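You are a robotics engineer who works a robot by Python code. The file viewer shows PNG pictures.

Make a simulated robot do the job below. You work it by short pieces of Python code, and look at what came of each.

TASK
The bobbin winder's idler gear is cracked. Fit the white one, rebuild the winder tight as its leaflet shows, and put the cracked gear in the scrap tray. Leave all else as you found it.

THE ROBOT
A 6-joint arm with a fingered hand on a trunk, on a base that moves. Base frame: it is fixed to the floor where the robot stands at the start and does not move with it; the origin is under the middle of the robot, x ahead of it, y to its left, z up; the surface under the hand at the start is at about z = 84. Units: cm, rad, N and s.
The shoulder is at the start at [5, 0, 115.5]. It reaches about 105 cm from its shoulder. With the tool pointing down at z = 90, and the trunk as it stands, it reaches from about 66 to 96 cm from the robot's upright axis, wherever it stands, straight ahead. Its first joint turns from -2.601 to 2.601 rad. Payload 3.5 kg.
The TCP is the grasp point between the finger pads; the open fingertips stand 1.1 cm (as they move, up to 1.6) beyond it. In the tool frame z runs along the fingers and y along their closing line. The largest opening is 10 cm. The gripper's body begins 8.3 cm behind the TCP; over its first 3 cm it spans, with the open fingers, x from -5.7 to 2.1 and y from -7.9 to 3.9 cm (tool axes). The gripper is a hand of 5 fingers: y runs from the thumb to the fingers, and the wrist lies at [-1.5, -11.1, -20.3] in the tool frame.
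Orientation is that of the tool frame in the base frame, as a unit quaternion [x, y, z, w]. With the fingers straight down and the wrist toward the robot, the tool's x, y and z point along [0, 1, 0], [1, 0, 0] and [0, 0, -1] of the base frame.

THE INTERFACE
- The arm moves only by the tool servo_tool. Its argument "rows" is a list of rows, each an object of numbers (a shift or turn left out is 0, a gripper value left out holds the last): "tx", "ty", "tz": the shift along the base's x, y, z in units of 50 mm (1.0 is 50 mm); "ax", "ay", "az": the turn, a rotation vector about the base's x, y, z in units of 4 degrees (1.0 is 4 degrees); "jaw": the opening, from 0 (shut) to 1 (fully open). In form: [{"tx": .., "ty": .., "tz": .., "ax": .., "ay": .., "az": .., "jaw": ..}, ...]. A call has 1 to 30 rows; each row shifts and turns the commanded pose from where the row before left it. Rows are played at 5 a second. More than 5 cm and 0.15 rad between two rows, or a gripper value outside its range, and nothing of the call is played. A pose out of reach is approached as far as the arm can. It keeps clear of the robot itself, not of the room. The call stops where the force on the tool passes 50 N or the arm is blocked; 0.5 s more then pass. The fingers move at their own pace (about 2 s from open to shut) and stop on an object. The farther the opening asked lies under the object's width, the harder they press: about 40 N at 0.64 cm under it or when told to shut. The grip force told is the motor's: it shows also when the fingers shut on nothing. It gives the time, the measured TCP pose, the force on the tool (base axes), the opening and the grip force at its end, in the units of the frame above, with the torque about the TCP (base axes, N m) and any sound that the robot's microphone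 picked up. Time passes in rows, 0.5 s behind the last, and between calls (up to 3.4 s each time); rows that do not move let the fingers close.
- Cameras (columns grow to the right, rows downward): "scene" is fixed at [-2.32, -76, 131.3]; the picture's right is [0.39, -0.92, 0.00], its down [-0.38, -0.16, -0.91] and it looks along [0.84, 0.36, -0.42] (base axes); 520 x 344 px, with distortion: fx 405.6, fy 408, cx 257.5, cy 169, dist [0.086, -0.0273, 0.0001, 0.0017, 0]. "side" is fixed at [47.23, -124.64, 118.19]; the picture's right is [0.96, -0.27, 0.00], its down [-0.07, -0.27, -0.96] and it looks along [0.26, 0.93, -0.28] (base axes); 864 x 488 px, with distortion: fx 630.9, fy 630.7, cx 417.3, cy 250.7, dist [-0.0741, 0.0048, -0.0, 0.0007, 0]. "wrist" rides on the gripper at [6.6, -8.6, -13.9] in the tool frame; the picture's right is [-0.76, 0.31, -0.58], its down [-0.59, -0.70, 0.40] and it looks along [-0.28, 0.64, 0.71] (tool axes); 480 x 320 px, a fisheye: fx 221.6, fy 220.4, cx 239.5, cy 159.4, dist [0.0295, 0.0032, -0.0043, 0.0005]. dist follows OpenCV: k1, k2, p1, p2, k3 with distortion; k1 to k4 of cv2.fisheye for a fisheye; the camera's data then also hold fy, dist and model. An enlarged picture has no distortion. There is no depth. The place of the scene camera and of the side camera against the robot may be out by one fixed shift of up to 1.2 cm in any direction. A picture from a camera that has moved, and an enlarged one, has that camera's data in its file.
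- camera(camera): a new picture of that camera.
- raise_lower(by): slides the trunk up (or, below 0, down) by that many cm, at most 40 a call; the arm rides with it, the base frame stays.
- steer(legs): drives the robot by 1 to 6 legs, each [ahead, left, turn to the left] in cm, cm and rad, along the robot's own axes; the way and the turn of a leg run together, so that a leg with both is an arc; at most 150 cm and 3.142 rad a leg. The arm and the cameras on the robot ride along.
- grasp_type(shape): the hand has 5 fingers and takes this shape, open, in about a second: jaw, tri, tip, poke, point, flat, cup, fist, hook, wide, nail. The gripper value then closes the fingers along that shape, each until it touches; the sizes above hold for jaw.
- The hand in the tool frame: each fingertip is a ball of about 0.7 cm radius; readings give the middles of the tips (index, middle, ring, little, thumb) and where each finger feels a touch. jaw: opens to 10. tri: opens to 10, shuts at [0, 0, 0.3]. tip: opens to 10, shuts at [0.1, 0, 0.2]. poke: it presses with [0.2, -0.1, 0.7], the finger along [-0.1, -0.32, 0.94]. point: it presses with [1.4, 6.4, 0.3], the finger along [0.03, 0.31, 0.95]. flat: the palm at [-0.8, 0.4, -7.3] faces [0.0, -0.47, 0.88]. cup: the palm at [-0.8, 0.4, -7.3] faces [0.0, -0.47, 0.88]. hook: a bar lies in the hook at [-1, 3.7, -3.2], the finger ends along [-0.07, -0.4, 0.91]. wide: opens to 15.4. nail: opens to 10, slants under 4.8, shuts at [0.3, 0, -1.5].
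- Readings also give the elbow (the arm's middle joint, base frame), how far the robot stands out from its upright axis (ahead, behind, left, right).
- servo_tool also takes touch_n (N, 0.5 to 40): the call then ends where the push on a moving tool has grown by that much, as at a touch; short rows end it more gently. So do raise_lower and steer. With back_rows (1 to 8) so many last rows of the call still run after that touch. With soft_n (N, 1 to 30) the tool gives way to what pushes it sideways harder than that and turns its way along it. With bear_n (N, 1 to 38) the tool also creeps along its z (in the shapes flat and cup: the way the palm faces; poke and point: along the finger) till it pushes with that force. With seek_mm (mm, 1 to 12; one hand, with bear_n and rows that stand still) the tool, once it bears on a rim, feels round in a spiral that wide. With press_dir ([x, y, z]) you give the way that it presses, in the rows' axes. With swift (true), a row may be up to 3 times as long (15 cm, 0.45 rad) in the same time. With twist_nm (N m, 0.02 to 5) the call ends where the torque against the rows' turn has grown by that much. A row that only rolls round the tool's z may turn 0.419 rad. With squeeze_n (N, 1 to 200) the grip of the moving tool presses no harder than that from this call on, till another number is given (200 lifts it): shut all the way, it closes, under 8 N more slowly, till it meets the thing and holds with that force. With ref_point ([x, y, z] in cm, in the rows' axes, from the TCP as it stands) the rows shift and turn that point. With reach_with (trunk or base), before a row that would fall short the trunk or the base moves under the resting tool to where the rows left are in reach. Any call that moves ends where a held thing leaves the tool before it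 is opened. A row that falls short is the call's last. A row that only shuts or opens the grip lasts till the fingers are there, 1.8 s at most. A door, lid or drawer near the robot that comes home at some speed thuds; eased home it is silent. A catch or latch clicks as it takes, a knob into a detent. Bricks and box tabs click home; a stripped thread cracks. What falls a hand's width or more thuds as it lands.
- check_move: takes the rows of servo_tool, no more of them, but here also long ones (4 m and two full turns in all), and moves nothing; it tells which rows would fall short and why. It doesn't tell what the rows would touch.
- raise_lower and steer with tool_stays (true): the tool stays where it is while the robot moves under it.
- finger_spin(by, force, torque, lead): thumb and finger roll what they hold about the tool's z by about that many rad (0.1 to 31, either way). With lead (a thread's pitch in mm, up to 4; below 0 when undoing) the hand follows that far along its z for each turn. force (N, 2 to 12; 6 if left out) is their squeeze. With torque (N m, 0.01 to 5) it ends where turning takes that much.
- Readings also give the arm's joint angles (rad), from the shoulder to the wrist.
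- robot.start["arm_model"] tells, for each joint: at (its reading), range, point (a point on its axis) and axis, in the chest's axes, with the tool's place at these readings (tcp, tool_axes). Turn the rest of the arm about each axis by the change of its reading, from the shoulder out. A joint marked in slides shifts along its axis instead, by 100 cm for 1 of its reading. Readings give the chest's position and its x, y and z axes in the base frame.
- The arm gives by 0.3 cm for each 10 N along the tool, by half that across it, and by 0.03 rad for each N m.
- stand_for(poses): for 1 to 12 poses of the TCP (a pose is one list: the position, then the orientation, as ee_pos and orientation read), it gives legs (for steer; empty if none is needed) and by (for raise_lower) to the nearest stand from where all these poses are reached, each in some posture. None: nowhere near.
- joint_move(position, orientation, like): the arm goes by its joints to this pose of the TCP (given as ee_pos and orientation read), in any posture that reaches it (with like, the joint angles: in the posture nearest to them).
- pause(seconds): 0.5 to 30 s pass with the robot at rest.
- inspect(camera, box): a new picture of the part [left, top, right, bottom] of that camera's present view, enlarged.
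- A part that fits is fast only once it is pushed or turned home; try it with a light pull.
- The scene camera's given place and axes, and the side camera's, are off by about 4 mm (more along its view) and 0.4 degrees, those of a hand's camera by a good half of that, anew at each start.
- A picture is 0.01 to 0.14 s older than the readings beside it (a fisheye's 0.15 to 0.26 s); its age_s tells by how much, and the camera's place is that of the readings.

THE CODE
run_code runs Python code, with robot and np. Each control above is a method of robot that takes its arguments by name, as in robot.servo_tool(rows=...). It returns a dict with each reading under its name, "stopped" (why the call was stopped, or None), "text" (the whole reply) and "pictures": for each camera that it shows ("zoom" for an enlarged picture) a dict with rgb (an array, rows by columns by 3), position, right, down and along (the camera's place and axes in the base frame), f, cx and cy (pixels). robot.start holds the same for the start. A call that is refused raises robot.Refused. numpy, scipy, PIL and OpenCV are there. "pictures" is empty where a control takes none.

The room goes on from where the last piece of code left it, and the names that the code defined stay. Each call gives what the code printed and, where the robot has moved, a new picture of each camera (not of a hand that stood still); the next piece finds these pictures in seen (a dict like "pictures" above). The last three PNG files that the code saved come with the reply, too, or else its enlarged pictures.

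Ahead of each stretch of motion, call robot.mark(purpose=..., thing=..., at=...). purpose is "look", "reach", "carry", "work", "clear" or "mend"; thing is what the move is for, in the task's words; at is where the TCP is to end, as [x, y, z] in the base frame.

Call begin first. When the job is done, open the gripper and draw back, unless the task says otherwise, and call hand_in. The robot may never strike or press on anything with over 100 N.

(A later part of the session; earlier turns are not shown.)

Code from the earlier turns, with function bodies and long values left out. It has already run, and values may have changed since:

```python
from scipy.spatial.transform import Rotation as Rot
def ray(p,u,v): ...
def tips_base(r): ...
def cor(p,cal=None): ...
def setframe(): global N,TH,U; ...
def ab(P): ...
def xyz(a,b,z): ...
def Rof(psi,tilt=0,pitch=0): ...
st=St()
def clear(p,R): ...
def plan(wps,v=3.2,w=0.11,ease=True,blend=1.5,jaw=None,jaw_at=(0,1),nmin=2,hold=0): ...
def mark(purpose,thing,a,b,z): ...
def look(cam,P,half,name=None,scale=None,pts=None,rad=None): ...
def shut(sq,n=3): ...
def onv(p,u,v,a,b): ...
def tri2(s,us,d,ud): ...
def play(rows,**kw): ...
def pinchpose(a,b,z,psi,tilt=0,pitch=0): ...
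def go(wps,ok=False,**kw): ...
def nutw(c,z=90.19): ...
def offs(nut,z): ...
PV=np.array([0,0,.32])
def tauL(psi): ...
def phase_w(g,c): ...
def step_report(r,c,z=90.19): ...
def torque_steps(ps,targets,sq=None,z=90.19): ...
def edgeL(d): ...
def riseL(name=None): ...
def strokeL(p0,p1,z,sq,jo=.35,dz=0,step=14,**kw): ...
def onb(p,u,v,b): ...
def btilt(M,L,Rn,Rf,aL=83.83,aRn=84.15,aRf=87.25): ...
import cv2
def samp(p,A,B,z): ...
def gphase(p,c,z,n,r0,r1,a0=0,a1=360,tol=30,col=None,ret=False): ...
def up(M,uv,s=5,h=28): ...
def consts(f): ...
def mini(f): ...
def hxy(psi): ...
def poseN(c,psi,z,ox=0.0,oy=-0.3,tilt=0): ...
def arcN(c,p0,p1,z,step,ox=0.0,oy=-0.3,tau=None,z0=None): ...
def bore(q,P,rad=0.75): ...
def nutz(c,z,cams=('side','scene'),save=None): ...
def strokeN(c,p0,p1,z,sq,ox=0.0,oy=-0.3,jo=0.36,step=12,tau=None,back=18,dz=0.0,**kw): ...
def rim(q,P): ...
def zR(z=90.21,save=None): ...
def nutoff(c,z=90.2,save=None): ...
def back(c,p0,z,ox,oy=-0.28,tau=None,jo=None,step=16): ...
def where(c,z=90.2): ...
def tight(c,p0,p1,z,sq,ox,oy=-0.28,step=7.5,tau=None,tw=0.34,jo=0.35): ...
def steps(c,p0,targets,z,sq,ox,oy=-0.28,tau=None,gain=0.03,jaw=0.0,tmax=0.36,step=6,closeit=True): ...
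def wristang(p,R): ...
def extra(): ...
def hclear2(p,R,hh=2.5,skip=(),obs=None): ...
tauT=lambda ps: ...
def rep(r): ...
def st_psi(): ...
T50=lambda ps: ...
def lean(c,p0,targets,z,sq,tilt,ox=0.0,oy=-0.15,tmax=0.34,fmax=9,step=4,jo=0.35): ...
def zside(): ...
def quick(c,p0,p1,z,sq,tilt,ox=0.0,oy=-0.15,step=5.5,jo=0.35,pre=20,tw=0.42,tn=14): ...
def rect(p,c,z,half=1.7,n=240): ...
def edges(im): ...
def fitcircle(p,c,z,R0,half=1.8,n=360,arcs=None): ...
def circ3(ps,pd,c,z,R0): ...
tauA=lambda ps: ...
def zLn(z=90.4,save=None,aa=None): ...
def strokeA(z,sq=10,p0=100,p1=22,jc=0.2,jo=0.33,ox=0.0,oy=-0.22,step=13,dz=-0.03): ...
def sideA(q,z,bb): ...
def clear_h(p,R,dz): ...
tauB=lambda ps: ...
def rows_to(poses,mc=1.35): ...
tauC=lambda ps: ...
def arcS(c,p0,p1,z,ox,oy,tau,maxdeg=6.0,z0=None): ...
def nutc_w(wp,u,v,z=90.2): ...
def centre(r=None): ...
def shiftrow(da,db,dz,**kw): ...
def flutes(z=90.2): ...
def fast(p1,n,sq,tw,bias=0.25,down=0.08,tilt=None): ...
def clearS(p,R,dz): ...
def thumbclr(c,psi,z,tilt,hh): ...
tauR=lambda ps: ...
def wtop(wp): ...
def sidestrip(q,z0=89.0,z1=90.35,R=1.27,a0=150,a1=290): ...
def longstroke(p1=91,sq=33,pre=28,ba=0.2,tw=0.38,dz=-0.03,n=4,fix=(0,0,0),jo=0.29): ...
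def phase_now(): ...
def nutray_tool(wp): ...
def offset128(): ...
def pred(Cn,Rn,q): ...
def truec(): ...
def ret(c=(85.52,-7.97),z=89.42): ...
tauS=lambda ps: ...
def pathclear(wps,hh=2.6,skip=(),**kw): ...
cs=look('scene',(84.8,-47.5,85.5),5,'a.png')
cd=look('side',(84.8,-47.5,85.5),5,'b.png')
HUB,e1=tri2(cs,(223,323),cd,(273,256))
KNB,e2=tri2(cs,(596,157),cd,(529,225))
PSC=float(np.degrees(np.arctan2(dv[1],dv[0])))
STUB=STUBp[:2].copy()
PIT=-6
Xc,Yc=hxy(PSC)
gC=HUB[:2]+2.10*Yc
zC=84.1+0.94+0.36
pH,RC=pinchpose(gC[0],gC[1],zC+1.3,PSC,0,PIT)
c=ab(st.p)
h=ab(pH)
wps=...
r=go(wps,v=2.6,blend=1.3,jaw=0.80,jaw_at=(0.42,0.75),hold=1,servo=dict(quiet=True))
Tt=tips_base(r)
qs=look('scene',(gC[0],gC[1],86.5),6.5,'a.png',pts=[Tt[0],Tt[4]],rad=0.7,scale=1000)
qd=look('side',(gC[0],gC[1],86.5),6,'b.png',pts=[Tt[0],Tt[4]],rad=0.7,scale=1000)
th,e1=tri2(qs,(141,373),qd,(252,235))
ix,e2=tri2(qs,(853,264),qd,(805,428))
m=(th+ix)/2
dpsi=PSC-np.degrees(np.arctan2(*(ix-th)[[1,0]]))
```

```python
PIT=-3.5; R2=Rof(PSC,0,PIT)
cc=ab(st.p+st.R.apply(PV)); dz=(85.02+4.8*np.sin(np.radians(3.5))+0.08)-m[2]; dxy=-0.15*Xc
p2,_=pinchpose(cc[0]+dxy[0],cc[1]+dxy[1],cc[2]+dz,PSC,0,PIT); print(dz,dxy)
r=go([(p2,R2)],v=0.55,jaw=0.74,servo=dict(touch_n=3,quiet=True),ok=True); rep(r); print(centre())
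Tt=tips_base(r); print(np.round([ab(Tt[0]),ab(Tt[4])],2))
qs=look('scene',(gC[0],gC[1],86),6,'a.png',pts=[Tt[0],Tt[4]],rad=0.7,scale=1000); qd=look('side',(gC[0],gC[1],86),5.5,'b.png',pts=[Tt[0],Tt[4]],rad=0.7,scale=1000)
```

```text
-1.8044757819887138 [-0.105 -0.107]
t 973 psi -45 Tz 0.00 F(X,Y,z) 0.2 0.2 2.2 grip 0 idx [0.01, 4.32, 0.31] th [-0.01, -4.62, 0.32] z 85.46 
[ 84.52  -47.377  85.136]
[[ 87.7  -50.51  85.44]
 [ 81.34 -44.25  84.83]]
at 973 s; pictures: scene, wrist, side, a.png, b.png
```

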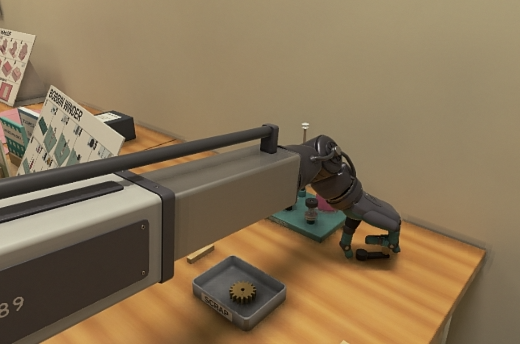

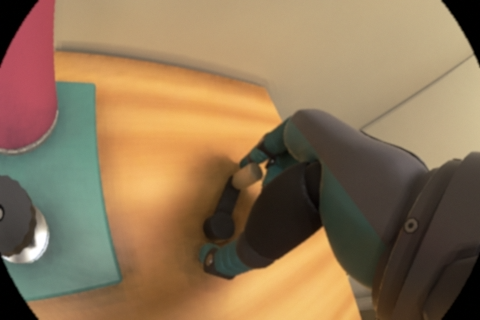

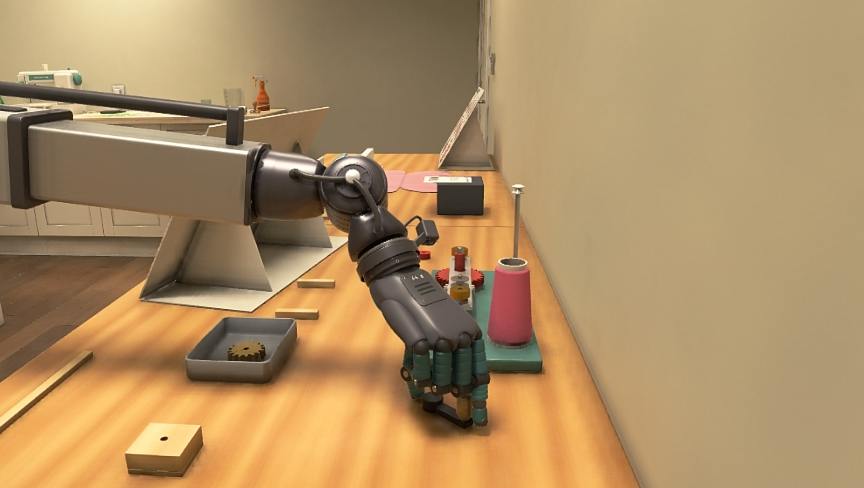

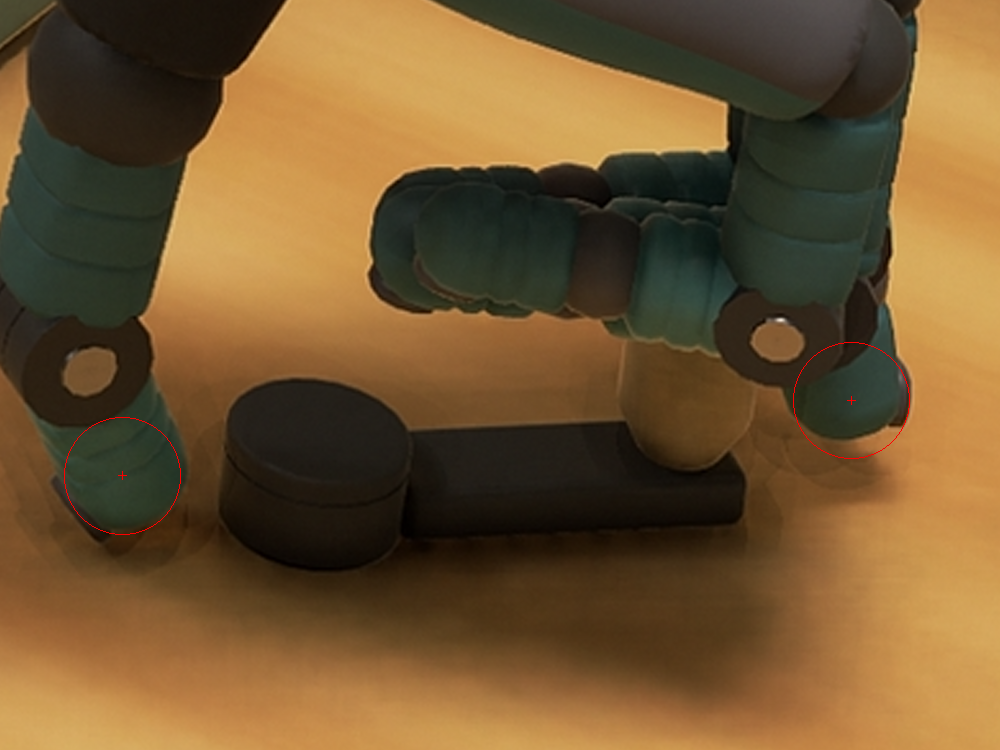

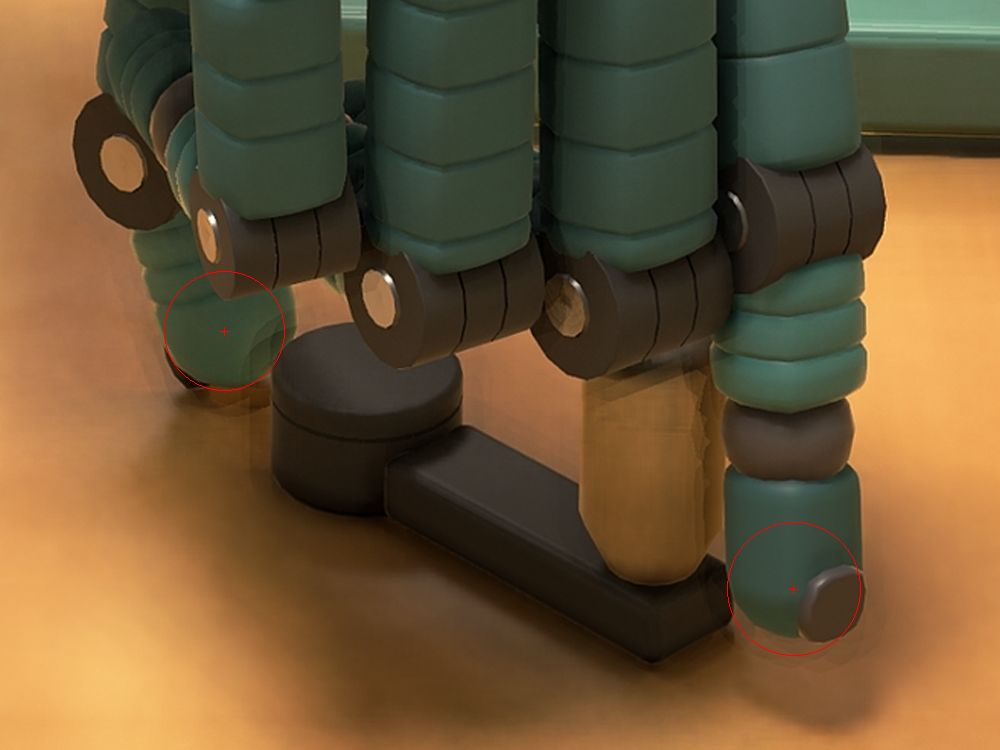

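```python
th,e1=tri2(qs,(126,470),qd,(232,325)); ix,e2=tri2(qs,(842,383),qd,(792,572)); m=(th+ix)/2
xo=((th[:2]-HUB[:2])@Xc,(ix[:2]-KNB[:2])@Xc); print(th,ix,'X off',np.round(xo,2),'Y mid %.2f'%((m[:2]-HUB[:2])@Yc))
assert max(abs(xo[0]),abs(xo[1]))<0.22
r=shut(11,3); rep(r); print(r['text'][:600])
qs=look('scene',(gC[0],gC[1],86),6,'a.png',scale=1000); qd=look('side',(gC[0],gC[1],86),5.5,'b.png',scale=1000); qw=look('wrist',(gC[0],gC[1],86),5.5,'c.png',scale=1.5)
```

```text
[ 81.422 -44.242  84.889] [ 87.695 -50.368  85.594] X off [-0.01  0.04] Y mid 1.98
t 977.0 tcp [ 84.595 -47.451  85.5  ] cmd [ 84.517 -47.531  85.21 ] psi -44.7 F [0.347 0.538 2.6  ] T [0.066 0.086 0.01 ] gap 5.68 grip 11.3 chest z 113.51
   idx [ 86.925 -49.502  85.322] thumb [ 81.606 -44.327  84.795] mid [ 84.265 -46.914  85.059] clear 15.7 L 69.0
   > mean force: [-0.13, -0.13, 1.66]
   > touch: [[0.27, 2.56, -1.37], -, -, -, [0.03, -3.81, 0.29]]
   > joints allow a turn about the tool's z of: [1.222, -2.269]
   > stops so far: 2
t 977 psi -45 Tz 0.01 F(X,Y,z) -0.2 0.1 1.7 grip 11 idx [0.18, 3.08, 0.38] th [0.12, -4.36, 0.42] z 85.50 
time: 977.0
ee_pos: [65.07, -71.93, 85.5]
orientation: [0.972, 0.231, 0.007, 0.032]
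force: [0.5, 0.4, 2.6]
mean force: [-0.13, -0.13, 1.66]
wrist_torque: [0.09, 0.06, 0.01]
finger_gap: 5.68
grip_force: 11.3
shape: tip
fingertips: [[0.18, 3.08, 0.38], [-0.8, -1.63, -4.32], [-2.34, -1.98, -4.98], [-3.03, -1.86, -5.99], [0.12, -4.36, 0.42]]
touch: [[0.27, 2.56, -1.37], -, -, -, [0.03, -3.81, 0.29]]
joint angles: [-0.047, 1.447, 0.0, 0.211, -0.592, -0.997, 1.012]
elbow: [48.91, -58.71, 106.08]
joints allow a turn about the tool's z of: [1.222, -2.269]
trunk travel left (down, up): [-63.1, 7.9]
rob
at 977 s; pictures: scene, wrist, side, a.png, b.png, c.png
```

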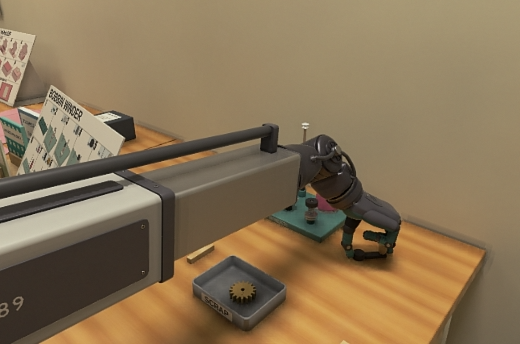

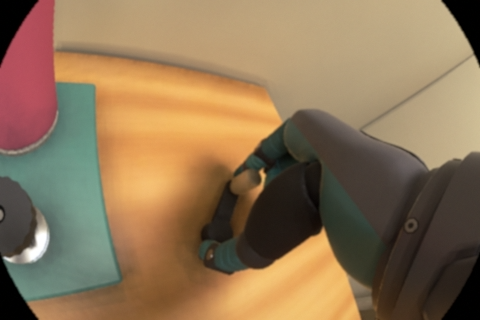

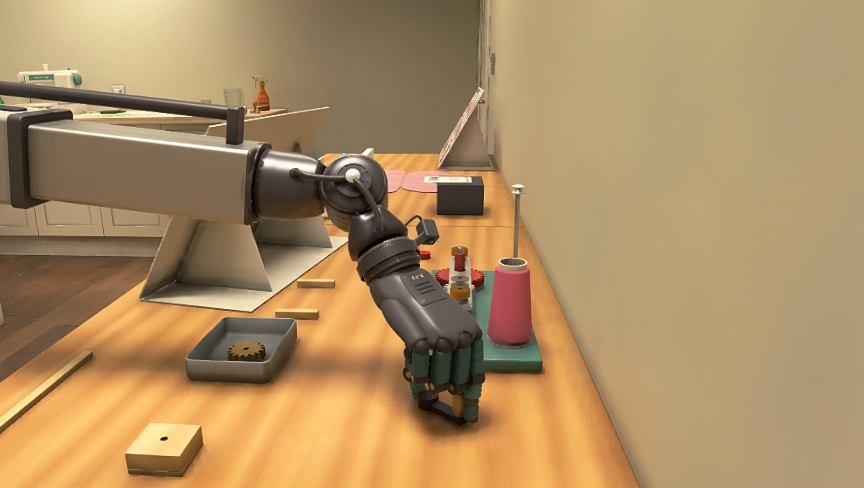

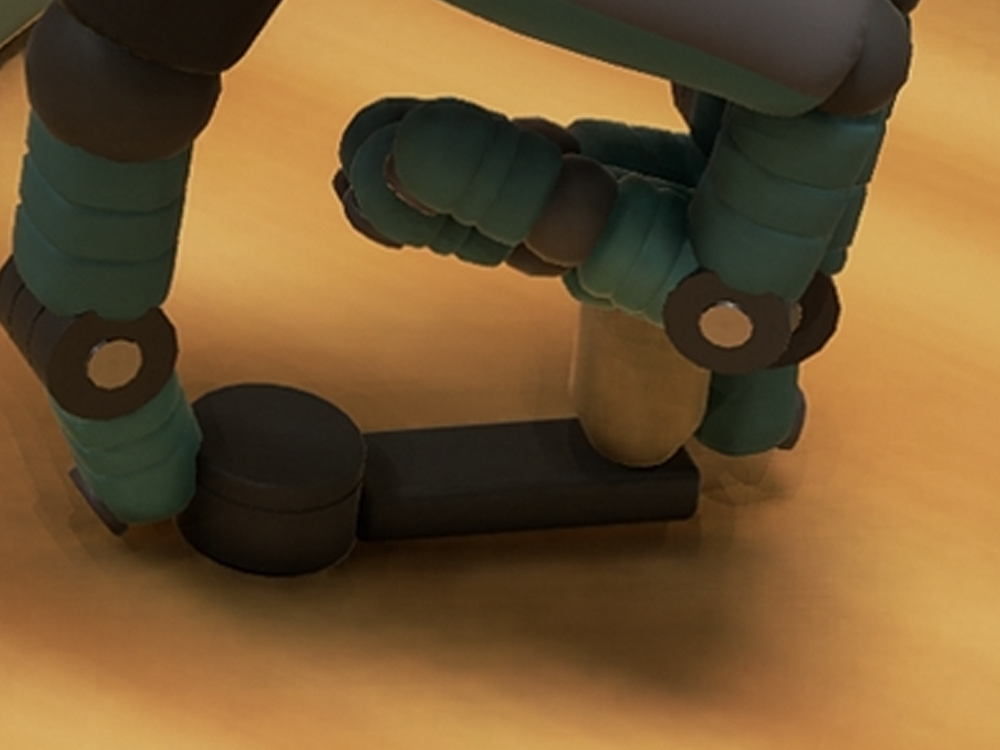

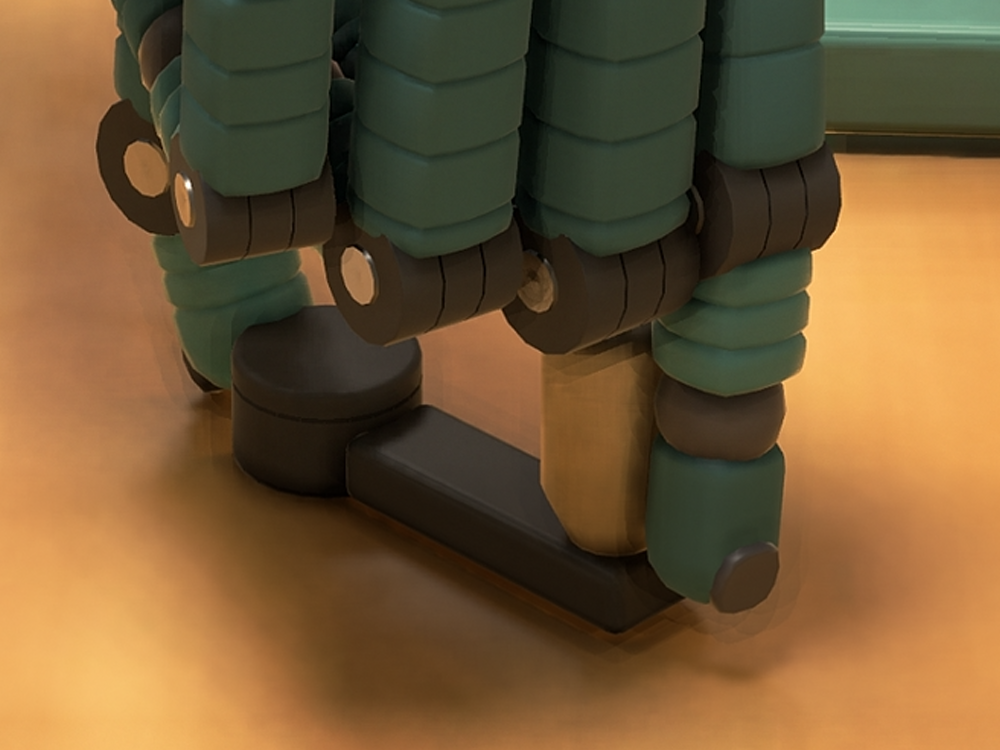

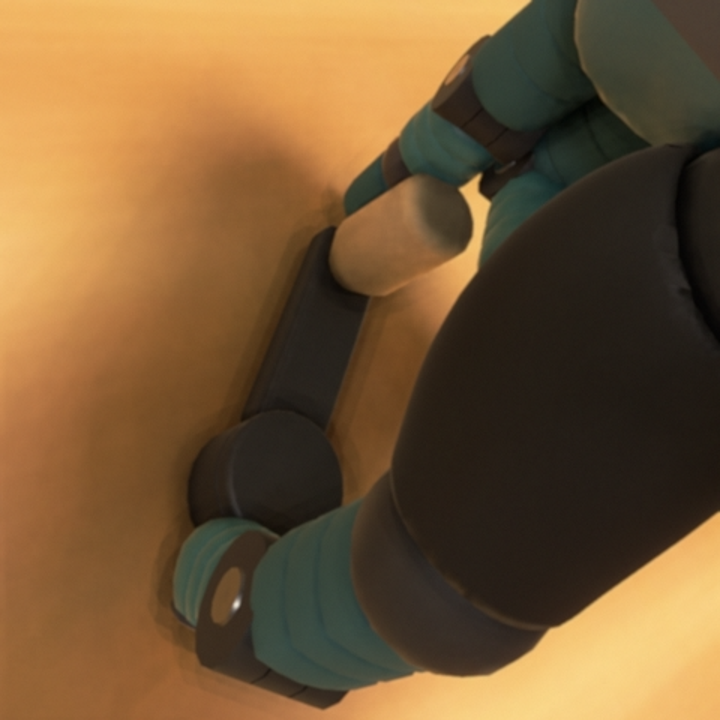

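```python
mark('carry','crank',STUB[0]+2.2,STUB[1]+1.5,92.5)
r=go([(st.p+[0,0,2.0],st.R)],v=0.7,hold=1,servo=dict(quiet=True)); rep(r); print(r['text'][:520])
qs=look('scene',(gC[0]-0.3,gC[1]+0.3,87.6),5,'a.png',scale=1000); qd=look('side',(gC[0]-0.3,gC[1]+0.3,87.6),5,'b.png',scale=1000); qw=look('wrist',(gC[0],gC[1],88),5.5,'c.png',scale=1.5)
```

```text
t 978 psi -45 Tz -0.03 F(X,Y,z) 0.3 -0.8 0.1 grip 11 idx [0.01, 3.01, 0.35] th [0.12, -4.36, 0.42] z 87.53 
time: 978.1
ee_pos: [65.01, -72.14, 87.53]
orientation: [0.972, 0.232, 0.007, 0.033]
force: [-0.1, 0.9, 0.1]
wrist_torque: [-0.05, 0.01, -0.03]
finger_gap: 5.3
grip_force: 10.7
shape: tip
fingertips: [[0.01, 3.01, 0.35], [-0.78, -1.49, -4.86], [-2.38, -2.01, -5.43], [-3.2, -1.75, -6.28], [0.12, -4.36, 0.42]]
touch: [[0.1, 2.57, -1.31], -, -, -, [-0.04, -3.78, 0.41]]
joint angles: [-0.044, 1.475, 0.0, 0.208, -0.583, -1.018, 0.993]
elbow: [48.71, -58.72, 108.19]
joints allow a turn about the tool's z of: [1.222, -2.4
at 978 s; pictures: scene, wrist, side, a.png, b.png, c.png
```

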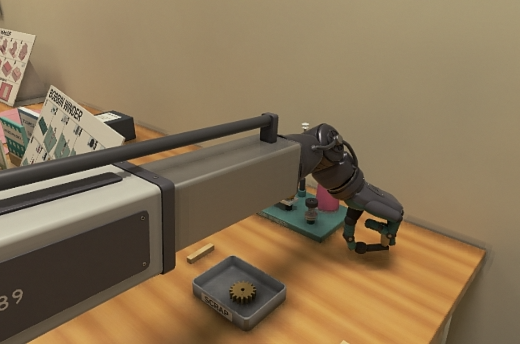

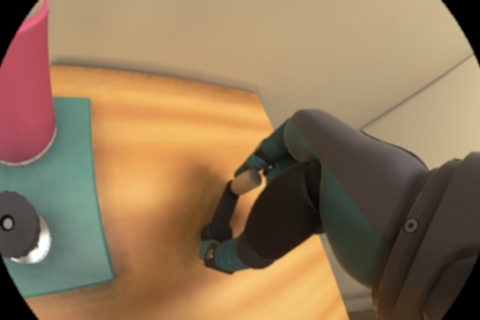

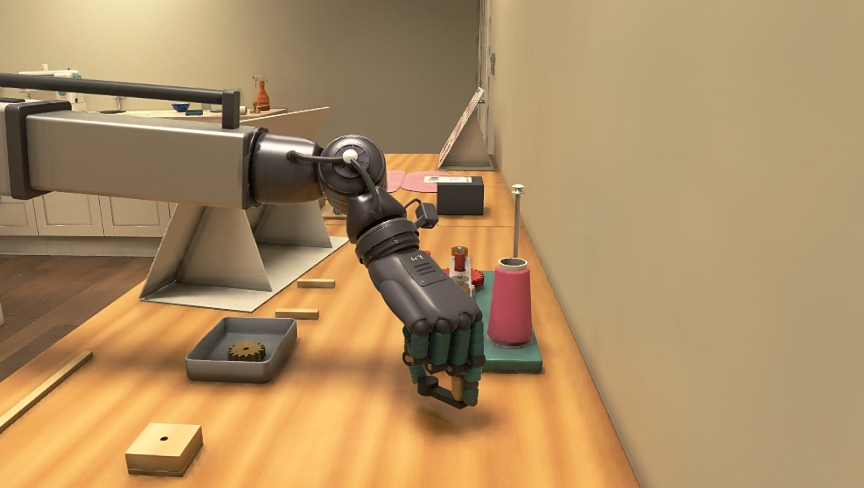

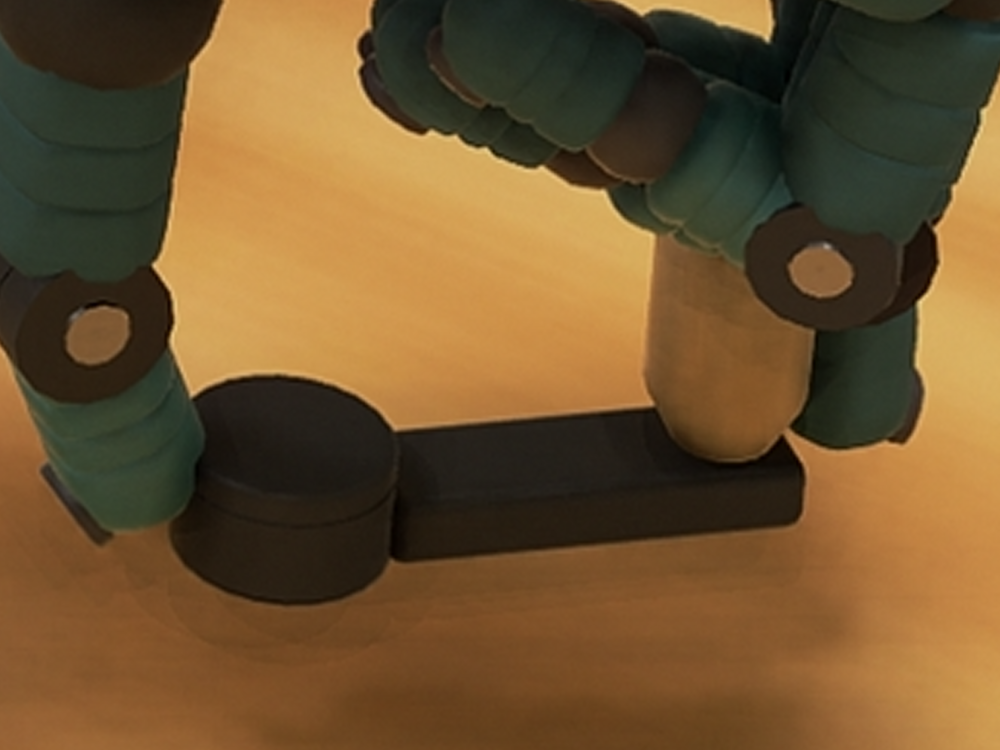

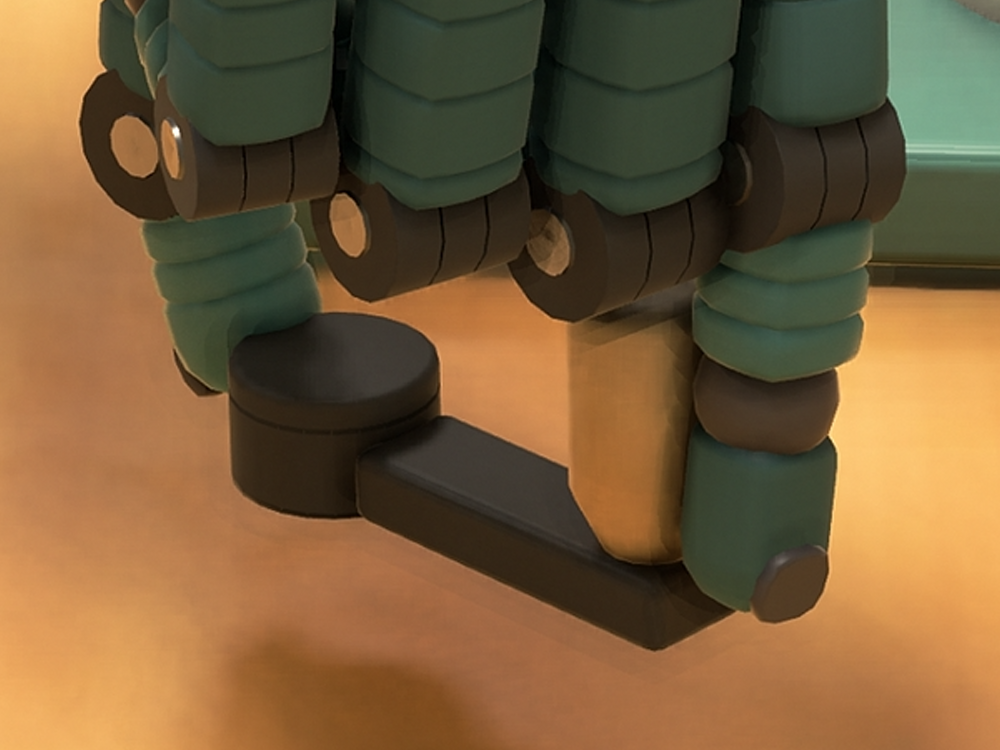

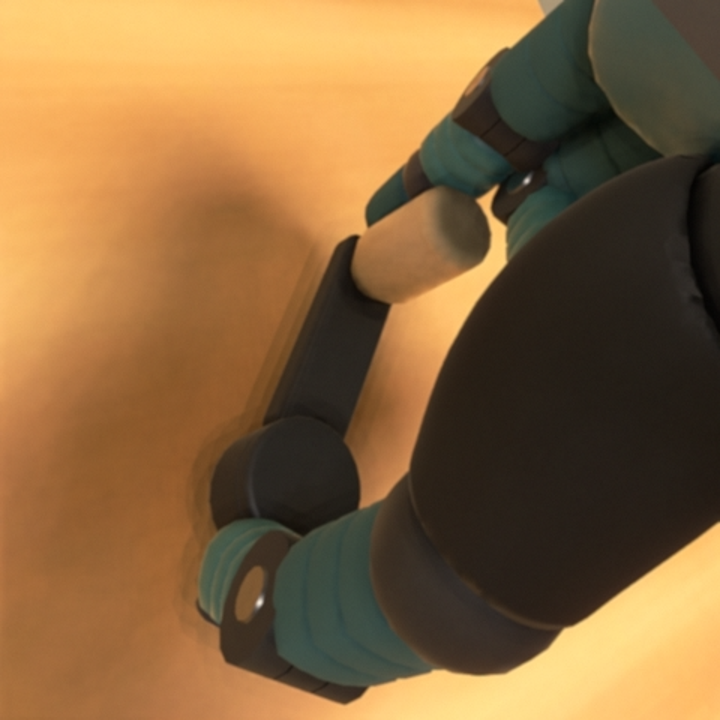

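```python
def linefit_edge(q,p0,p1,wd=7):
    im=cv2.GaussianBlur(np.asarray(q['rgb']).astype(np.float32),(0,0),1.3); p0=np.array(p0,float);p1=np.array(p1,float); t=(p1-p0)/np.linalg.norm(p1-p0); n=np.array([-t[1],t[0]]); P=[]
    for f in np.linspace(0,1,40):
        ss=np.arange(-wd,wd+.1,.25); xy=p0+f*(p1-p0)+ss[:,None]*n
        v=cv2.remap(im,xy[:,0].astype(np.float32)[None],xy[:,1].astype(np.float32)[None],cv2.INTER_LINEAR)[0]; g=np.linalg.norm(np.diff(v,axis=0),axis=1)**2
        j=np.argmax(g); w_=g[max(0,j-6):j+7]; P.append((f,(w_*(ss[:-1]+.125)[max(0,j-6):j+7]).sum()/w_.sum()))
    P=np.array(P); k=np.polyfit(P[:,0],P[:,1],1); return p0+n*k[1],p1+n*(k[0]+k[1])
def planeN(q,a,b):
    d0=ray(cor(q),*a)[1]; d1=ray(cor(q),*b)[1]; n=np.cross(d0,d1); return n/np.linalg.norm(n)
def dirof(q1,l1,q2,l2):
    v=np.cross(planeN(q1,*linefit_edge(q1,*l1)),planeN(q2,*linefit_edge(q2,*l2))); v/=np.linalg.norm(v); return v
toab=lambda v: np.array([v@N,v@U,v[2]])
k0=dirof(cs,((527,180),(512,285)),cd,((463,250),(461,350))); k1=dirof(qs,((655,250),(645,362)),qd,((569,335),(569,460)))
a0=dirof(cs,((330,428),(615,416)),cd,((305,398),(510,508))); a1=dirof(qs,((420,560),(780,527)),qd,((375,524),(640,642)))
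k0*=np.sign(k0[2]); k1*=np.sign(k1[2]); a0*=np.sign(a0@N); a1*=np.sign(a1@N)
for v in (k0,k1,a0,a1): print(np.round(toab(v),3))
Rc,_=Rot.align_vectors([a1,k1],[a0,k0]); rv=np.degrees(toab(Rc.as_rotvec())); print('turned about X %.1f, Y %.1f, z %.1f'%(rv[:2]@Xc,rv[:2]@Yc,rv[2]))
hT,e=tri2(qs,(293,432),qd,(335,357)); print(hT,e,ab(st.p),np.degrees((Rot.from_quat(st.r['orientation'])*st.R.inv()).as_rotvec()))
```

```text
[ 0.006 -0.004  1.   ]
[-0.034  0.042  0.999]
[ 0.773 -0.629 -0.079]
[ 0.73  -0.683  0.04 ]
turned about X -5.2, Y -0.1, z -3.9
[ 82.556 -45.811  87.188] [0.02, 0.02] [ 84.517 -47.531  87.21 ] [-0.365 -0.076  0.044]
at 978 s; pictures: none, as the robot has not moved
```

```python
qHub=st.R.inv().apply(xyz(*hT)-st.p); qAx=st.R.inv().apply(xyz(-0.036,0.037,1)); print(qHub,qAx)
PSF=35; RF=Rof(PSF,0,-0.5); print('axis then',np.round(toab(RF.apply(qAx)),3))
pF=xyz(STUB[0],STUB[1],93.62)-RF.apply(qHub); f=ab(pF); c=ab(st.p)
wps=[(xyz(c[0]-0.6,c[1]+0.8,91.0),st.R),(xyz(82,-41,94.6),Rof(-32,0,-2)),(xyz(82,-29,95),Rof(2,0,-1)),(xyz(f[0]-2.0,f[1]-4.5,95.2),Rof(28,0,-0.5)),(xyz(f[0],f[1],f[2]+1.3),RF),(pF,RF)]
pathclear(wps,hh=4.0,v=2.6,w=0.11,blend=1.3)
```

```text
[-0.153 -2.6   -0.137] [ 0.001  0.01  -1.001]
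axis then [0.    0.001 1.001]
0 [ 84.5 -47.5  87.2] -45 [15.9 68.7] (6.48, 'cone') 85.8
1 [ 84.5 -47.5  87.4] -45 [15.8 68.7] (6.61, 'cone') 86.1
2 [ 84.4 -47.3  88.1] -45 [15.7 68.5] (7.05, 'cone') 86.7
3 [ 84.2 -47.1  89.3] -45 [15.6 68.2] (7.84, 'cone') 87.9
4 [ 83.9 -46.5  90.8] -44 [15.3 67.8] (8.22, 'tens') 89.4
5 [ 83.3 -45.   92.1] -41 [14.6 67. ] (7.63, 'tens') 90.7
6 [ 82.7 -43.   93.4] -36 [13.8 66. ] (6.88, 'tens') 92.0
7 [ 82.1 -40.9  94.5] -32 [13.  65.2] (6.44, 'tens') 93.2
8 [ 82.  -38.7  94.7] -26 [12.2 64.8] (5.8, 'tens') 93.4
9 [ 82.  -36.6  94.7] -19 [11.5 64.6] (4.06, 'tens') 93.5
10 [ 82.  -34.4  94.8] -13 [10.8 64.6] (2.92, 'tens') 93.6
11 [ 82.  -32.2  94.9] -7 [10.2 64.7] (2.64, 'cone') 93.7
12 [ 82.  -30.1  95. ] -1 [ 9.5 65. ] (3.16, 'cone') 93.7
13 [ 82.4 -27.8  95. ] 4 [ 8.7 65.8] (3.74, 'nutR') 93.8
14 [ 83.1 -25.3  95.1] 9 [ 7.7 67.1] (3.84, 'nutR') 93.8
15 [ 83.9 -22.9  95.1] 14 [ 6.8 68.5] (3.69, 'spindle') 93.9
16 [ 84.6 -20.5  95.1] 19 [ 5.9 70. ] (4.28, 'mast') 93.9
17 [ 85.4 -18.1  95.2] 24 [ 5.1 71.6] (4.26, 'stub') 94.0
18 [ 86.2 -15.7  95.2] 28 [ 4.2 73.3] (3.61, 'stub') 94.0
19 [ 87.  -13.7  95. ] 31 [ 3.5 74.8] (3.35, 'stub') 93.8
20 [ 87.7 -12.2  94.8] 34 [ 2.9 76.1] (2.2, 'stub') 93.6
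21 [ 88.  -11.5  94.4] 35 [ 2.7 76.7] (1.45, 'stub') 93.2
22 [ 88.1 -11.4  93.7] 35 [ 2.6 76.8] (0.88, 'stub') 92.6
23 [ 88.1 -11.4  93.5] 35 [ 2.6 76.8] (0.68, 'stub') 92.3
at 978 s; pictures: none, as the robot has not moved
```

```python
mark('carry','crank',f[0],f[1],f[2]-1.4)
r=go(wps,v=2.6,w=0.11,blend=1.3,hold=1,servo=dict(quiet=True)); rep(r); print(r['text'][:520])
qs=look('scene',(STUB[0]+0.5,STUB[1]+0.3,92.6),4,'a.png'); qd=look('side',(STUB[0]+1.5,STUB[1],92.9),4.5,'b.png',scale=1000); qw=look('wrist',(STUB[0]+1,STUB[1]+0.7,92.8),5,'c.png',scale=1.5)
```

```text
t 983 psi 35 Tz 0.04 F(X,Y,z) 0.7 0.4 -0.7 grip 11 idx [0.01, 3.01, 0.35] th [0.05, -4.15, 0.32] z 93.77 
time: 983.0
ee_pos: [79.98, -38.98, 93.77]
orientation: [0.602, 0.798, 0.003, 0.005]
force: [0.2, 0.8, -0.7]
wrist_torque: [0.01, 0.02, 0.04]
finger_gap: 5.31
grip_force: 11.3
shape: tip
fingertips: [[0.01, 3.01, 0.35], [-0.78, -1.49, -4.86], [-2.38, -2.01, -5.43], [-3.18, -1.66, -6.28], [0.05, -4.15, 0.32]]
touch: [[-0.02, 2.59, 0.17], -, -, -, [-0.05, -3.79, 0.43]]
joint angles: [-0.319, 1.576, 0.0, 0.286, 0.227, -0.955, -0.382]
elbow: [59.16, -43.11, 113.92]
joints allow a turn about the tool's z of: [1.396, -0.
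at 983 s; pictures: scene, wrist, side, a.png, b.png, c.png
```

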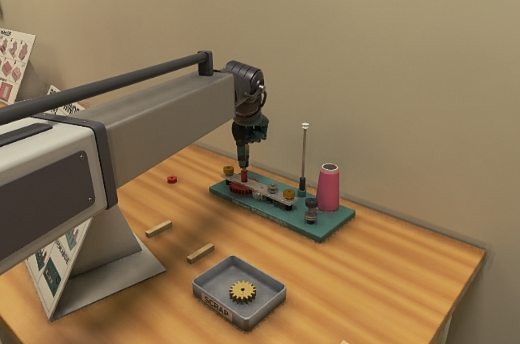

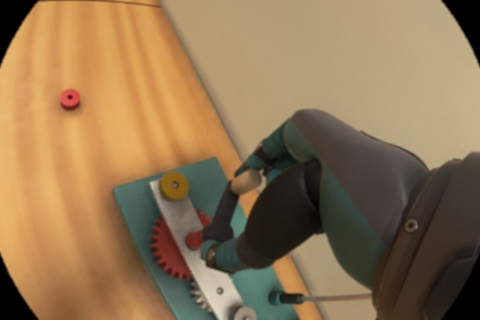

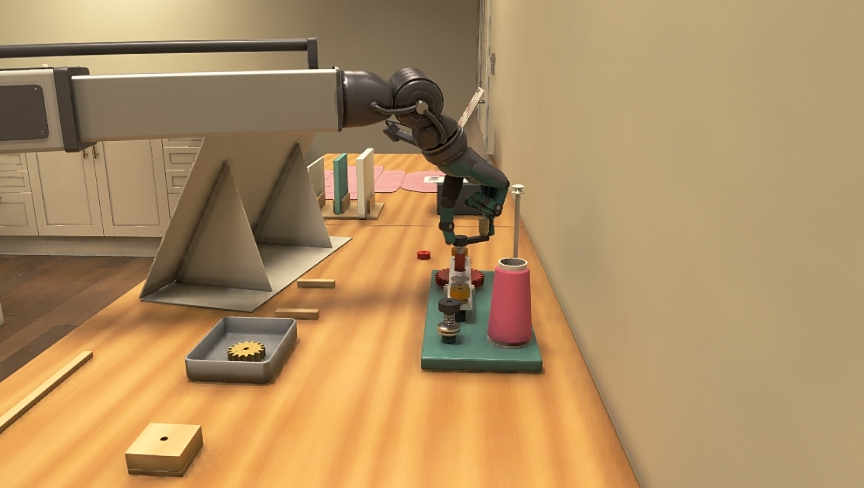

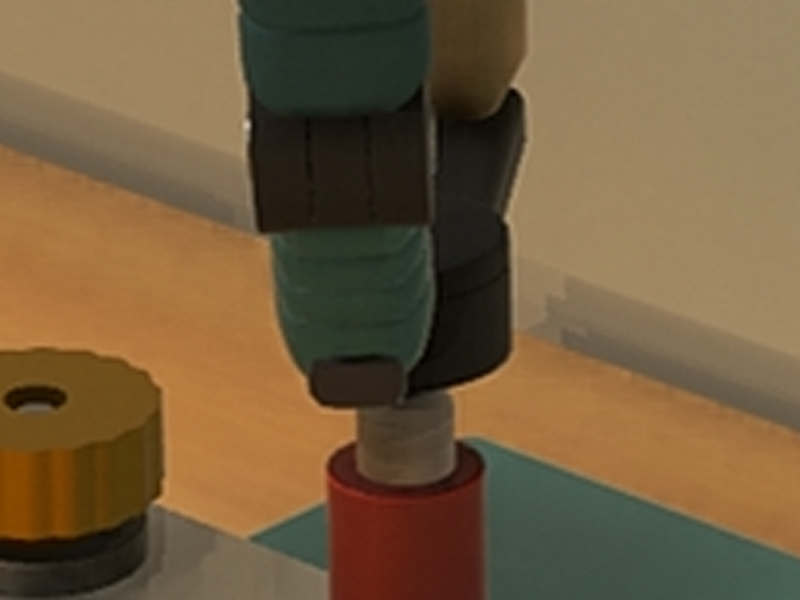

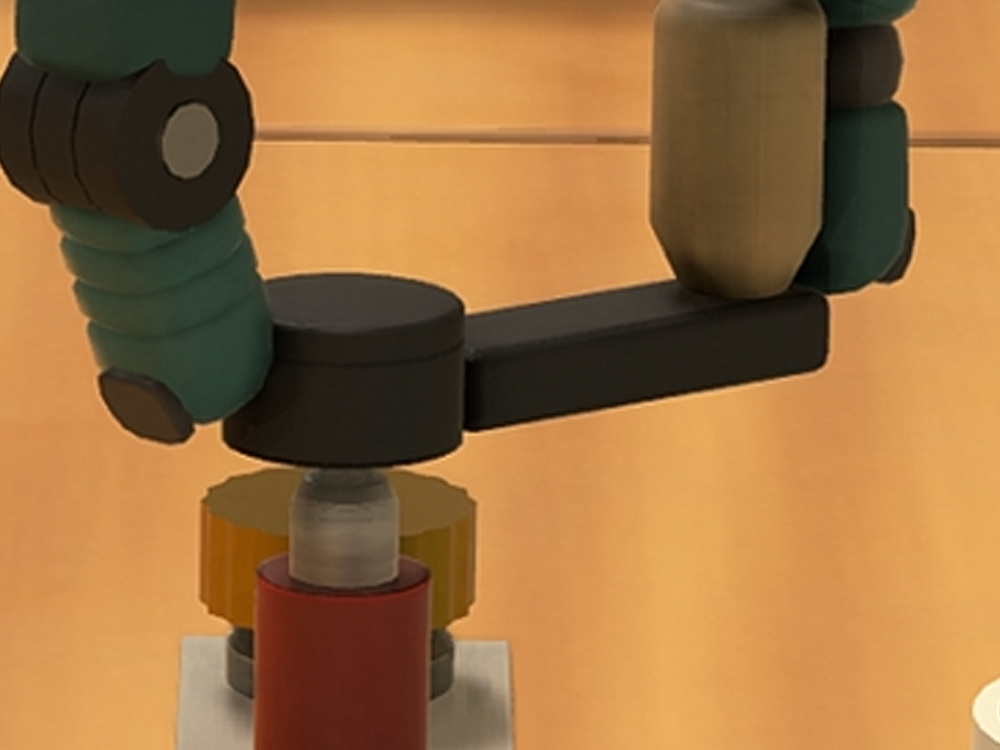

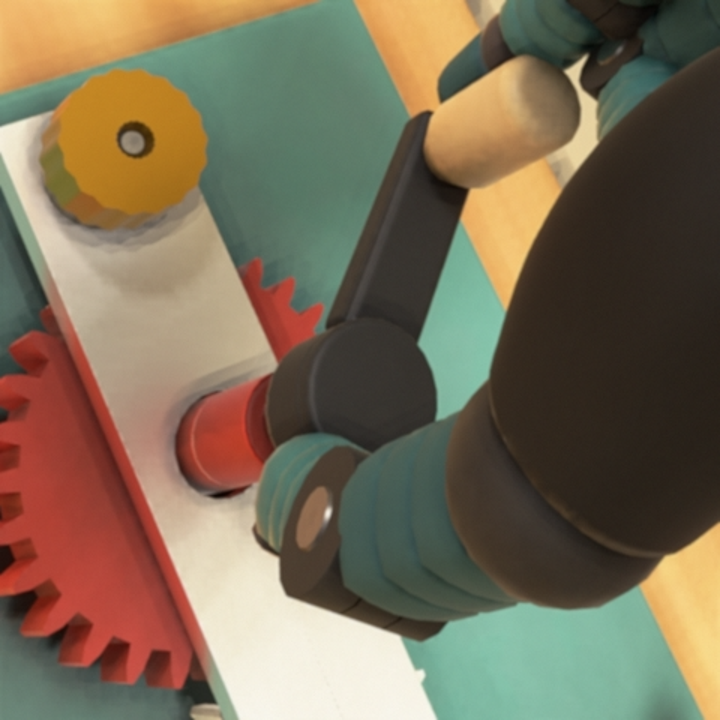

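```python
z0=onv(qd,345,302,*STUB)[2]; print('hub top',z0)
p0=st.p.copy(); mark('work','crank',f[0],f[1],f[2]-1.45)
r=go([(p0+xyz(0.0,0.0,-(z0-92.24)-0.12),st.R)],v=0.22,ease=False,servo=dict(touch_n=7,quiet=True),ok=True); rep(r); print(r['text']); print(ab(st.p)-ab(p0))
qs=look('scene',(STUB[0]+0.5,STUB[1]+0.3,91.8),4,'a.png'); qd=look('side',(STUB[0]+1.5,STUB[1],92),4.5,'b.png',scale=1000)
```

```text
hub top 93.62356375014176
t 985 psi 34 Tz 0.04 F(X,Y,z) -0.6 1.5 4.9 grip 11 idx [-0.01, 3.14, 0.42] th [0.05, -4.15, 0.32] z 92.54 
time: 984.8
ee_pos: [79.95, -38.86, 92.54]
orientation: [0.603, 0.798, 0.004, 0.005]
force: [1.6, -0.2, 4.9]
wrist_torque: [-0.01, 0.03, 0.04]
finger_gap: 5.28
grip_force: 11.1
shape: tip
fingertips: [[-0.01, 3.14, 0.42], [-0.78, -1.49, -4.86], [-2.38, -2.01, -5.43], [-3.18, -1.66, -6.28], [0.05, -4.15, 0.32]]
touch: [[0.08, 2.56, -1.27], -, -, -, [-0.07, -3.62, 0.43]]
joint angles: [-0.319, 1.559, 0.0, 0.286, 0.229, -0.935, -0.386]
elbow: [59.4, -43.14, 112.91]
joints allow a turn about the tool's z of: [1.396, -0.524]
trunk travel left (down, up): [-63.1, 7.9]
robot x, y, heading: [-11.93, -39.63, -0.352]
stands out: [91.4, 33.0, 36.1, 31.2]
chest position: [-11.98, -39.48, 113.52]
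chest axes: [[0.9394, -0.3429, 0.0005], [0.3429, 0.9394, -0.0011], [-0.0001, 0.0012, 1.0]]
heard: snap
stops so far: 2
[ 0.   0.  -1.5]
at 985 s; pictures: scene, wrist, side, a.png, b.png
```

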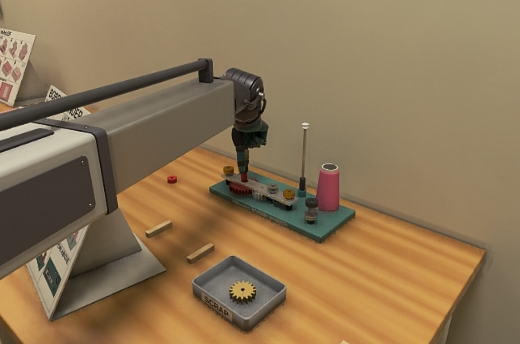

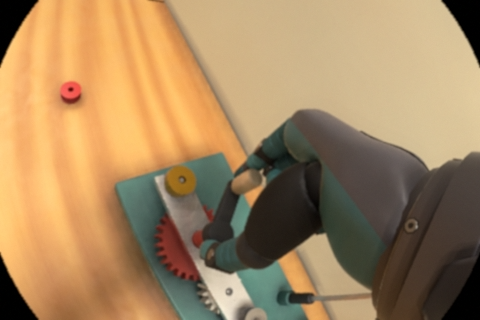

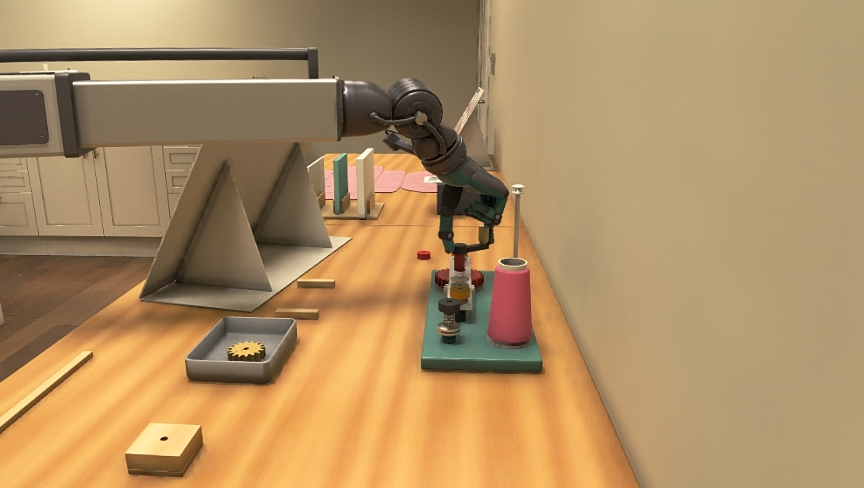

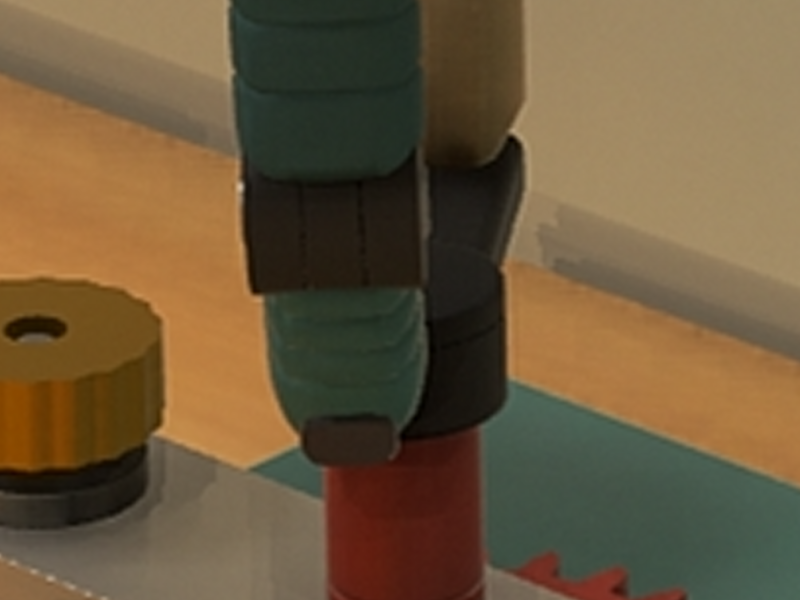

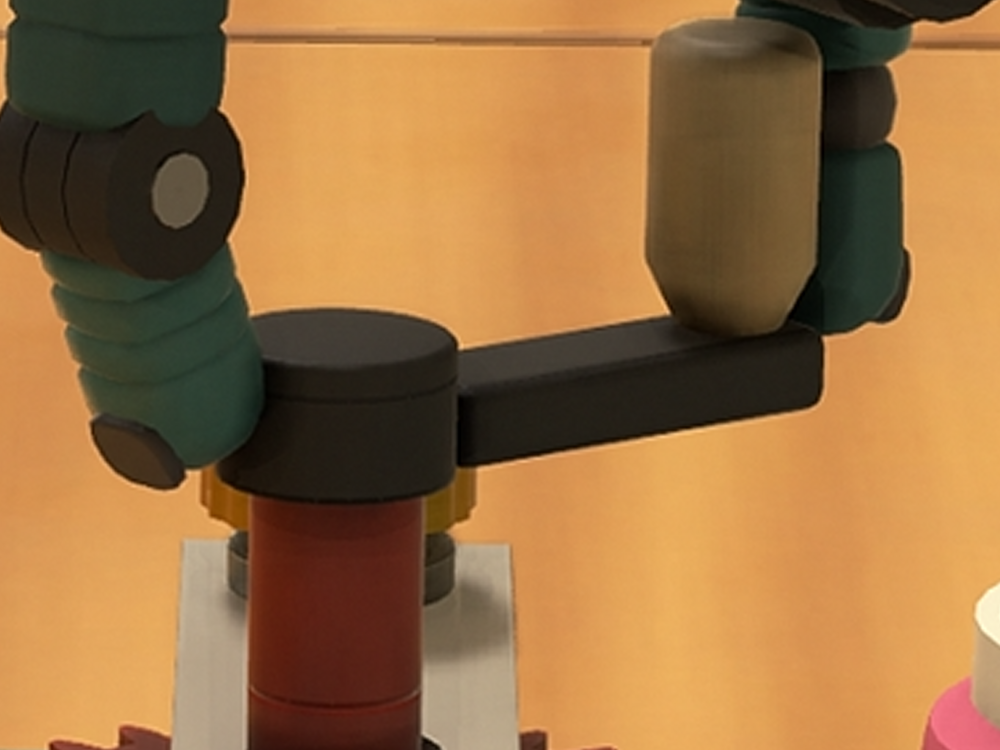

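```python
print('hub top',onv(qd,338,337,*STUB)[2])
c=ab(st.p); mark('clear','crank',75,-24,105)
r=play([dict(jaw=0.80)],quiet=True); rep(r); print(r['fingertips'])
wps=[(xyz(c[0],c[1],c[2]+4.5),st.R),(xyz(84,-16,101),Rof(32)),(xyz(75,-24,105),Rof(20))]
rows,poses=plan(wps,v=2.4,blend=1.3); print(np.round([clear(*p) for p in poses],1).T, min(hclear2(*p,4.7)[0][0] for p in poses[4:]))
r=go(wps,v=2.4,blend=1.3,jaw=1.0,jaw_at=(0.55,0.95),hold=1,servo=dict(quiet=True)); rep(r); print(r['text'][:700])
fs=look('scene',(86,-20,89),17,'a.png',scale=1300); fd=look('side',(86,-22,89),10,'b.png',scale=1100); fw=look('wrist',(86,-18,89),17,'c.png',scale=1.6)
```

```text
hub top 92.37775037650405
t 988 psi 34 Tz 0.02 F(X,Y,z) -0.2 0.2 0.4 grip 0 idx [-0.01, 4.74, 0.23] th [0.03, -4.84, 0.25] z 92.44 
[[-0.01, 4.74, 0.23], [-0.83, -1.23, -3.29], [-2.4, -1.76, -4.1], [-3.29, -1.6, -4.89], [0.03, -4.84, 0.25]]
[[ 2.6  2.6  2.6  2.6  3.2  4.1  5.2  6.2  7.1  7.9  8.7  9.6 10.4 10.8 11. ]
 [76.7 76.7 76.7 76.8 76.1 74.6 73.1 71.5 69.6 67.6 65.7 63.8 62.3 61.4 61.2]] 4.52
t 991 psi 20 Tz 0.02 F(X,Y,z) 0.3 0.4 0.0 grip 0 idx [0.07, 5.56, -0.14] th [-0.04, -5.83, 0.25] z 105.24 
time: 990.8
ee_pos: [63.42, -46.69, 105.24]
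orientation: [0.698, 0.716, 0.003, 0.003]
force: [0.4, 0.3, 0.0]
wrist_torque: [0.01, -0.01, 0.02]
finger_gap: 9.94
grip_force: 0.1
shape: tip
fingertips: [[0.07, 5.56, -0.14], [-0.76, -1.11, -3.2], [-2.4, -1.76, -4.1], [-3.29, -1.6, -4.89], [-0.04, -5.83, 0.25]]
joint angles: [-0.225, 1.768, 0.0, 0.131, 0.101, -1.121, -0.162]
elbow: [42.39, -47.54, 123.4]
joints allow a turn about the tool's z of: [1.92, -0.873]
trunk travel left (down, up): [-63.1, 7.9]
robot x, y, heading: [-11.94, -39.63, -0.352]
stands out: [79.5, 33.0, 31.6, 31.2]
chest position: [-11.99, -39.49, 113.51]
chest axes: [[0.9394, -0.3428, 0.0006], [0.3428, 0.9394, -0.0009], [-0.0
at 991 s; pictures: scene, wrist, side, a.png, b.png, c.png
```

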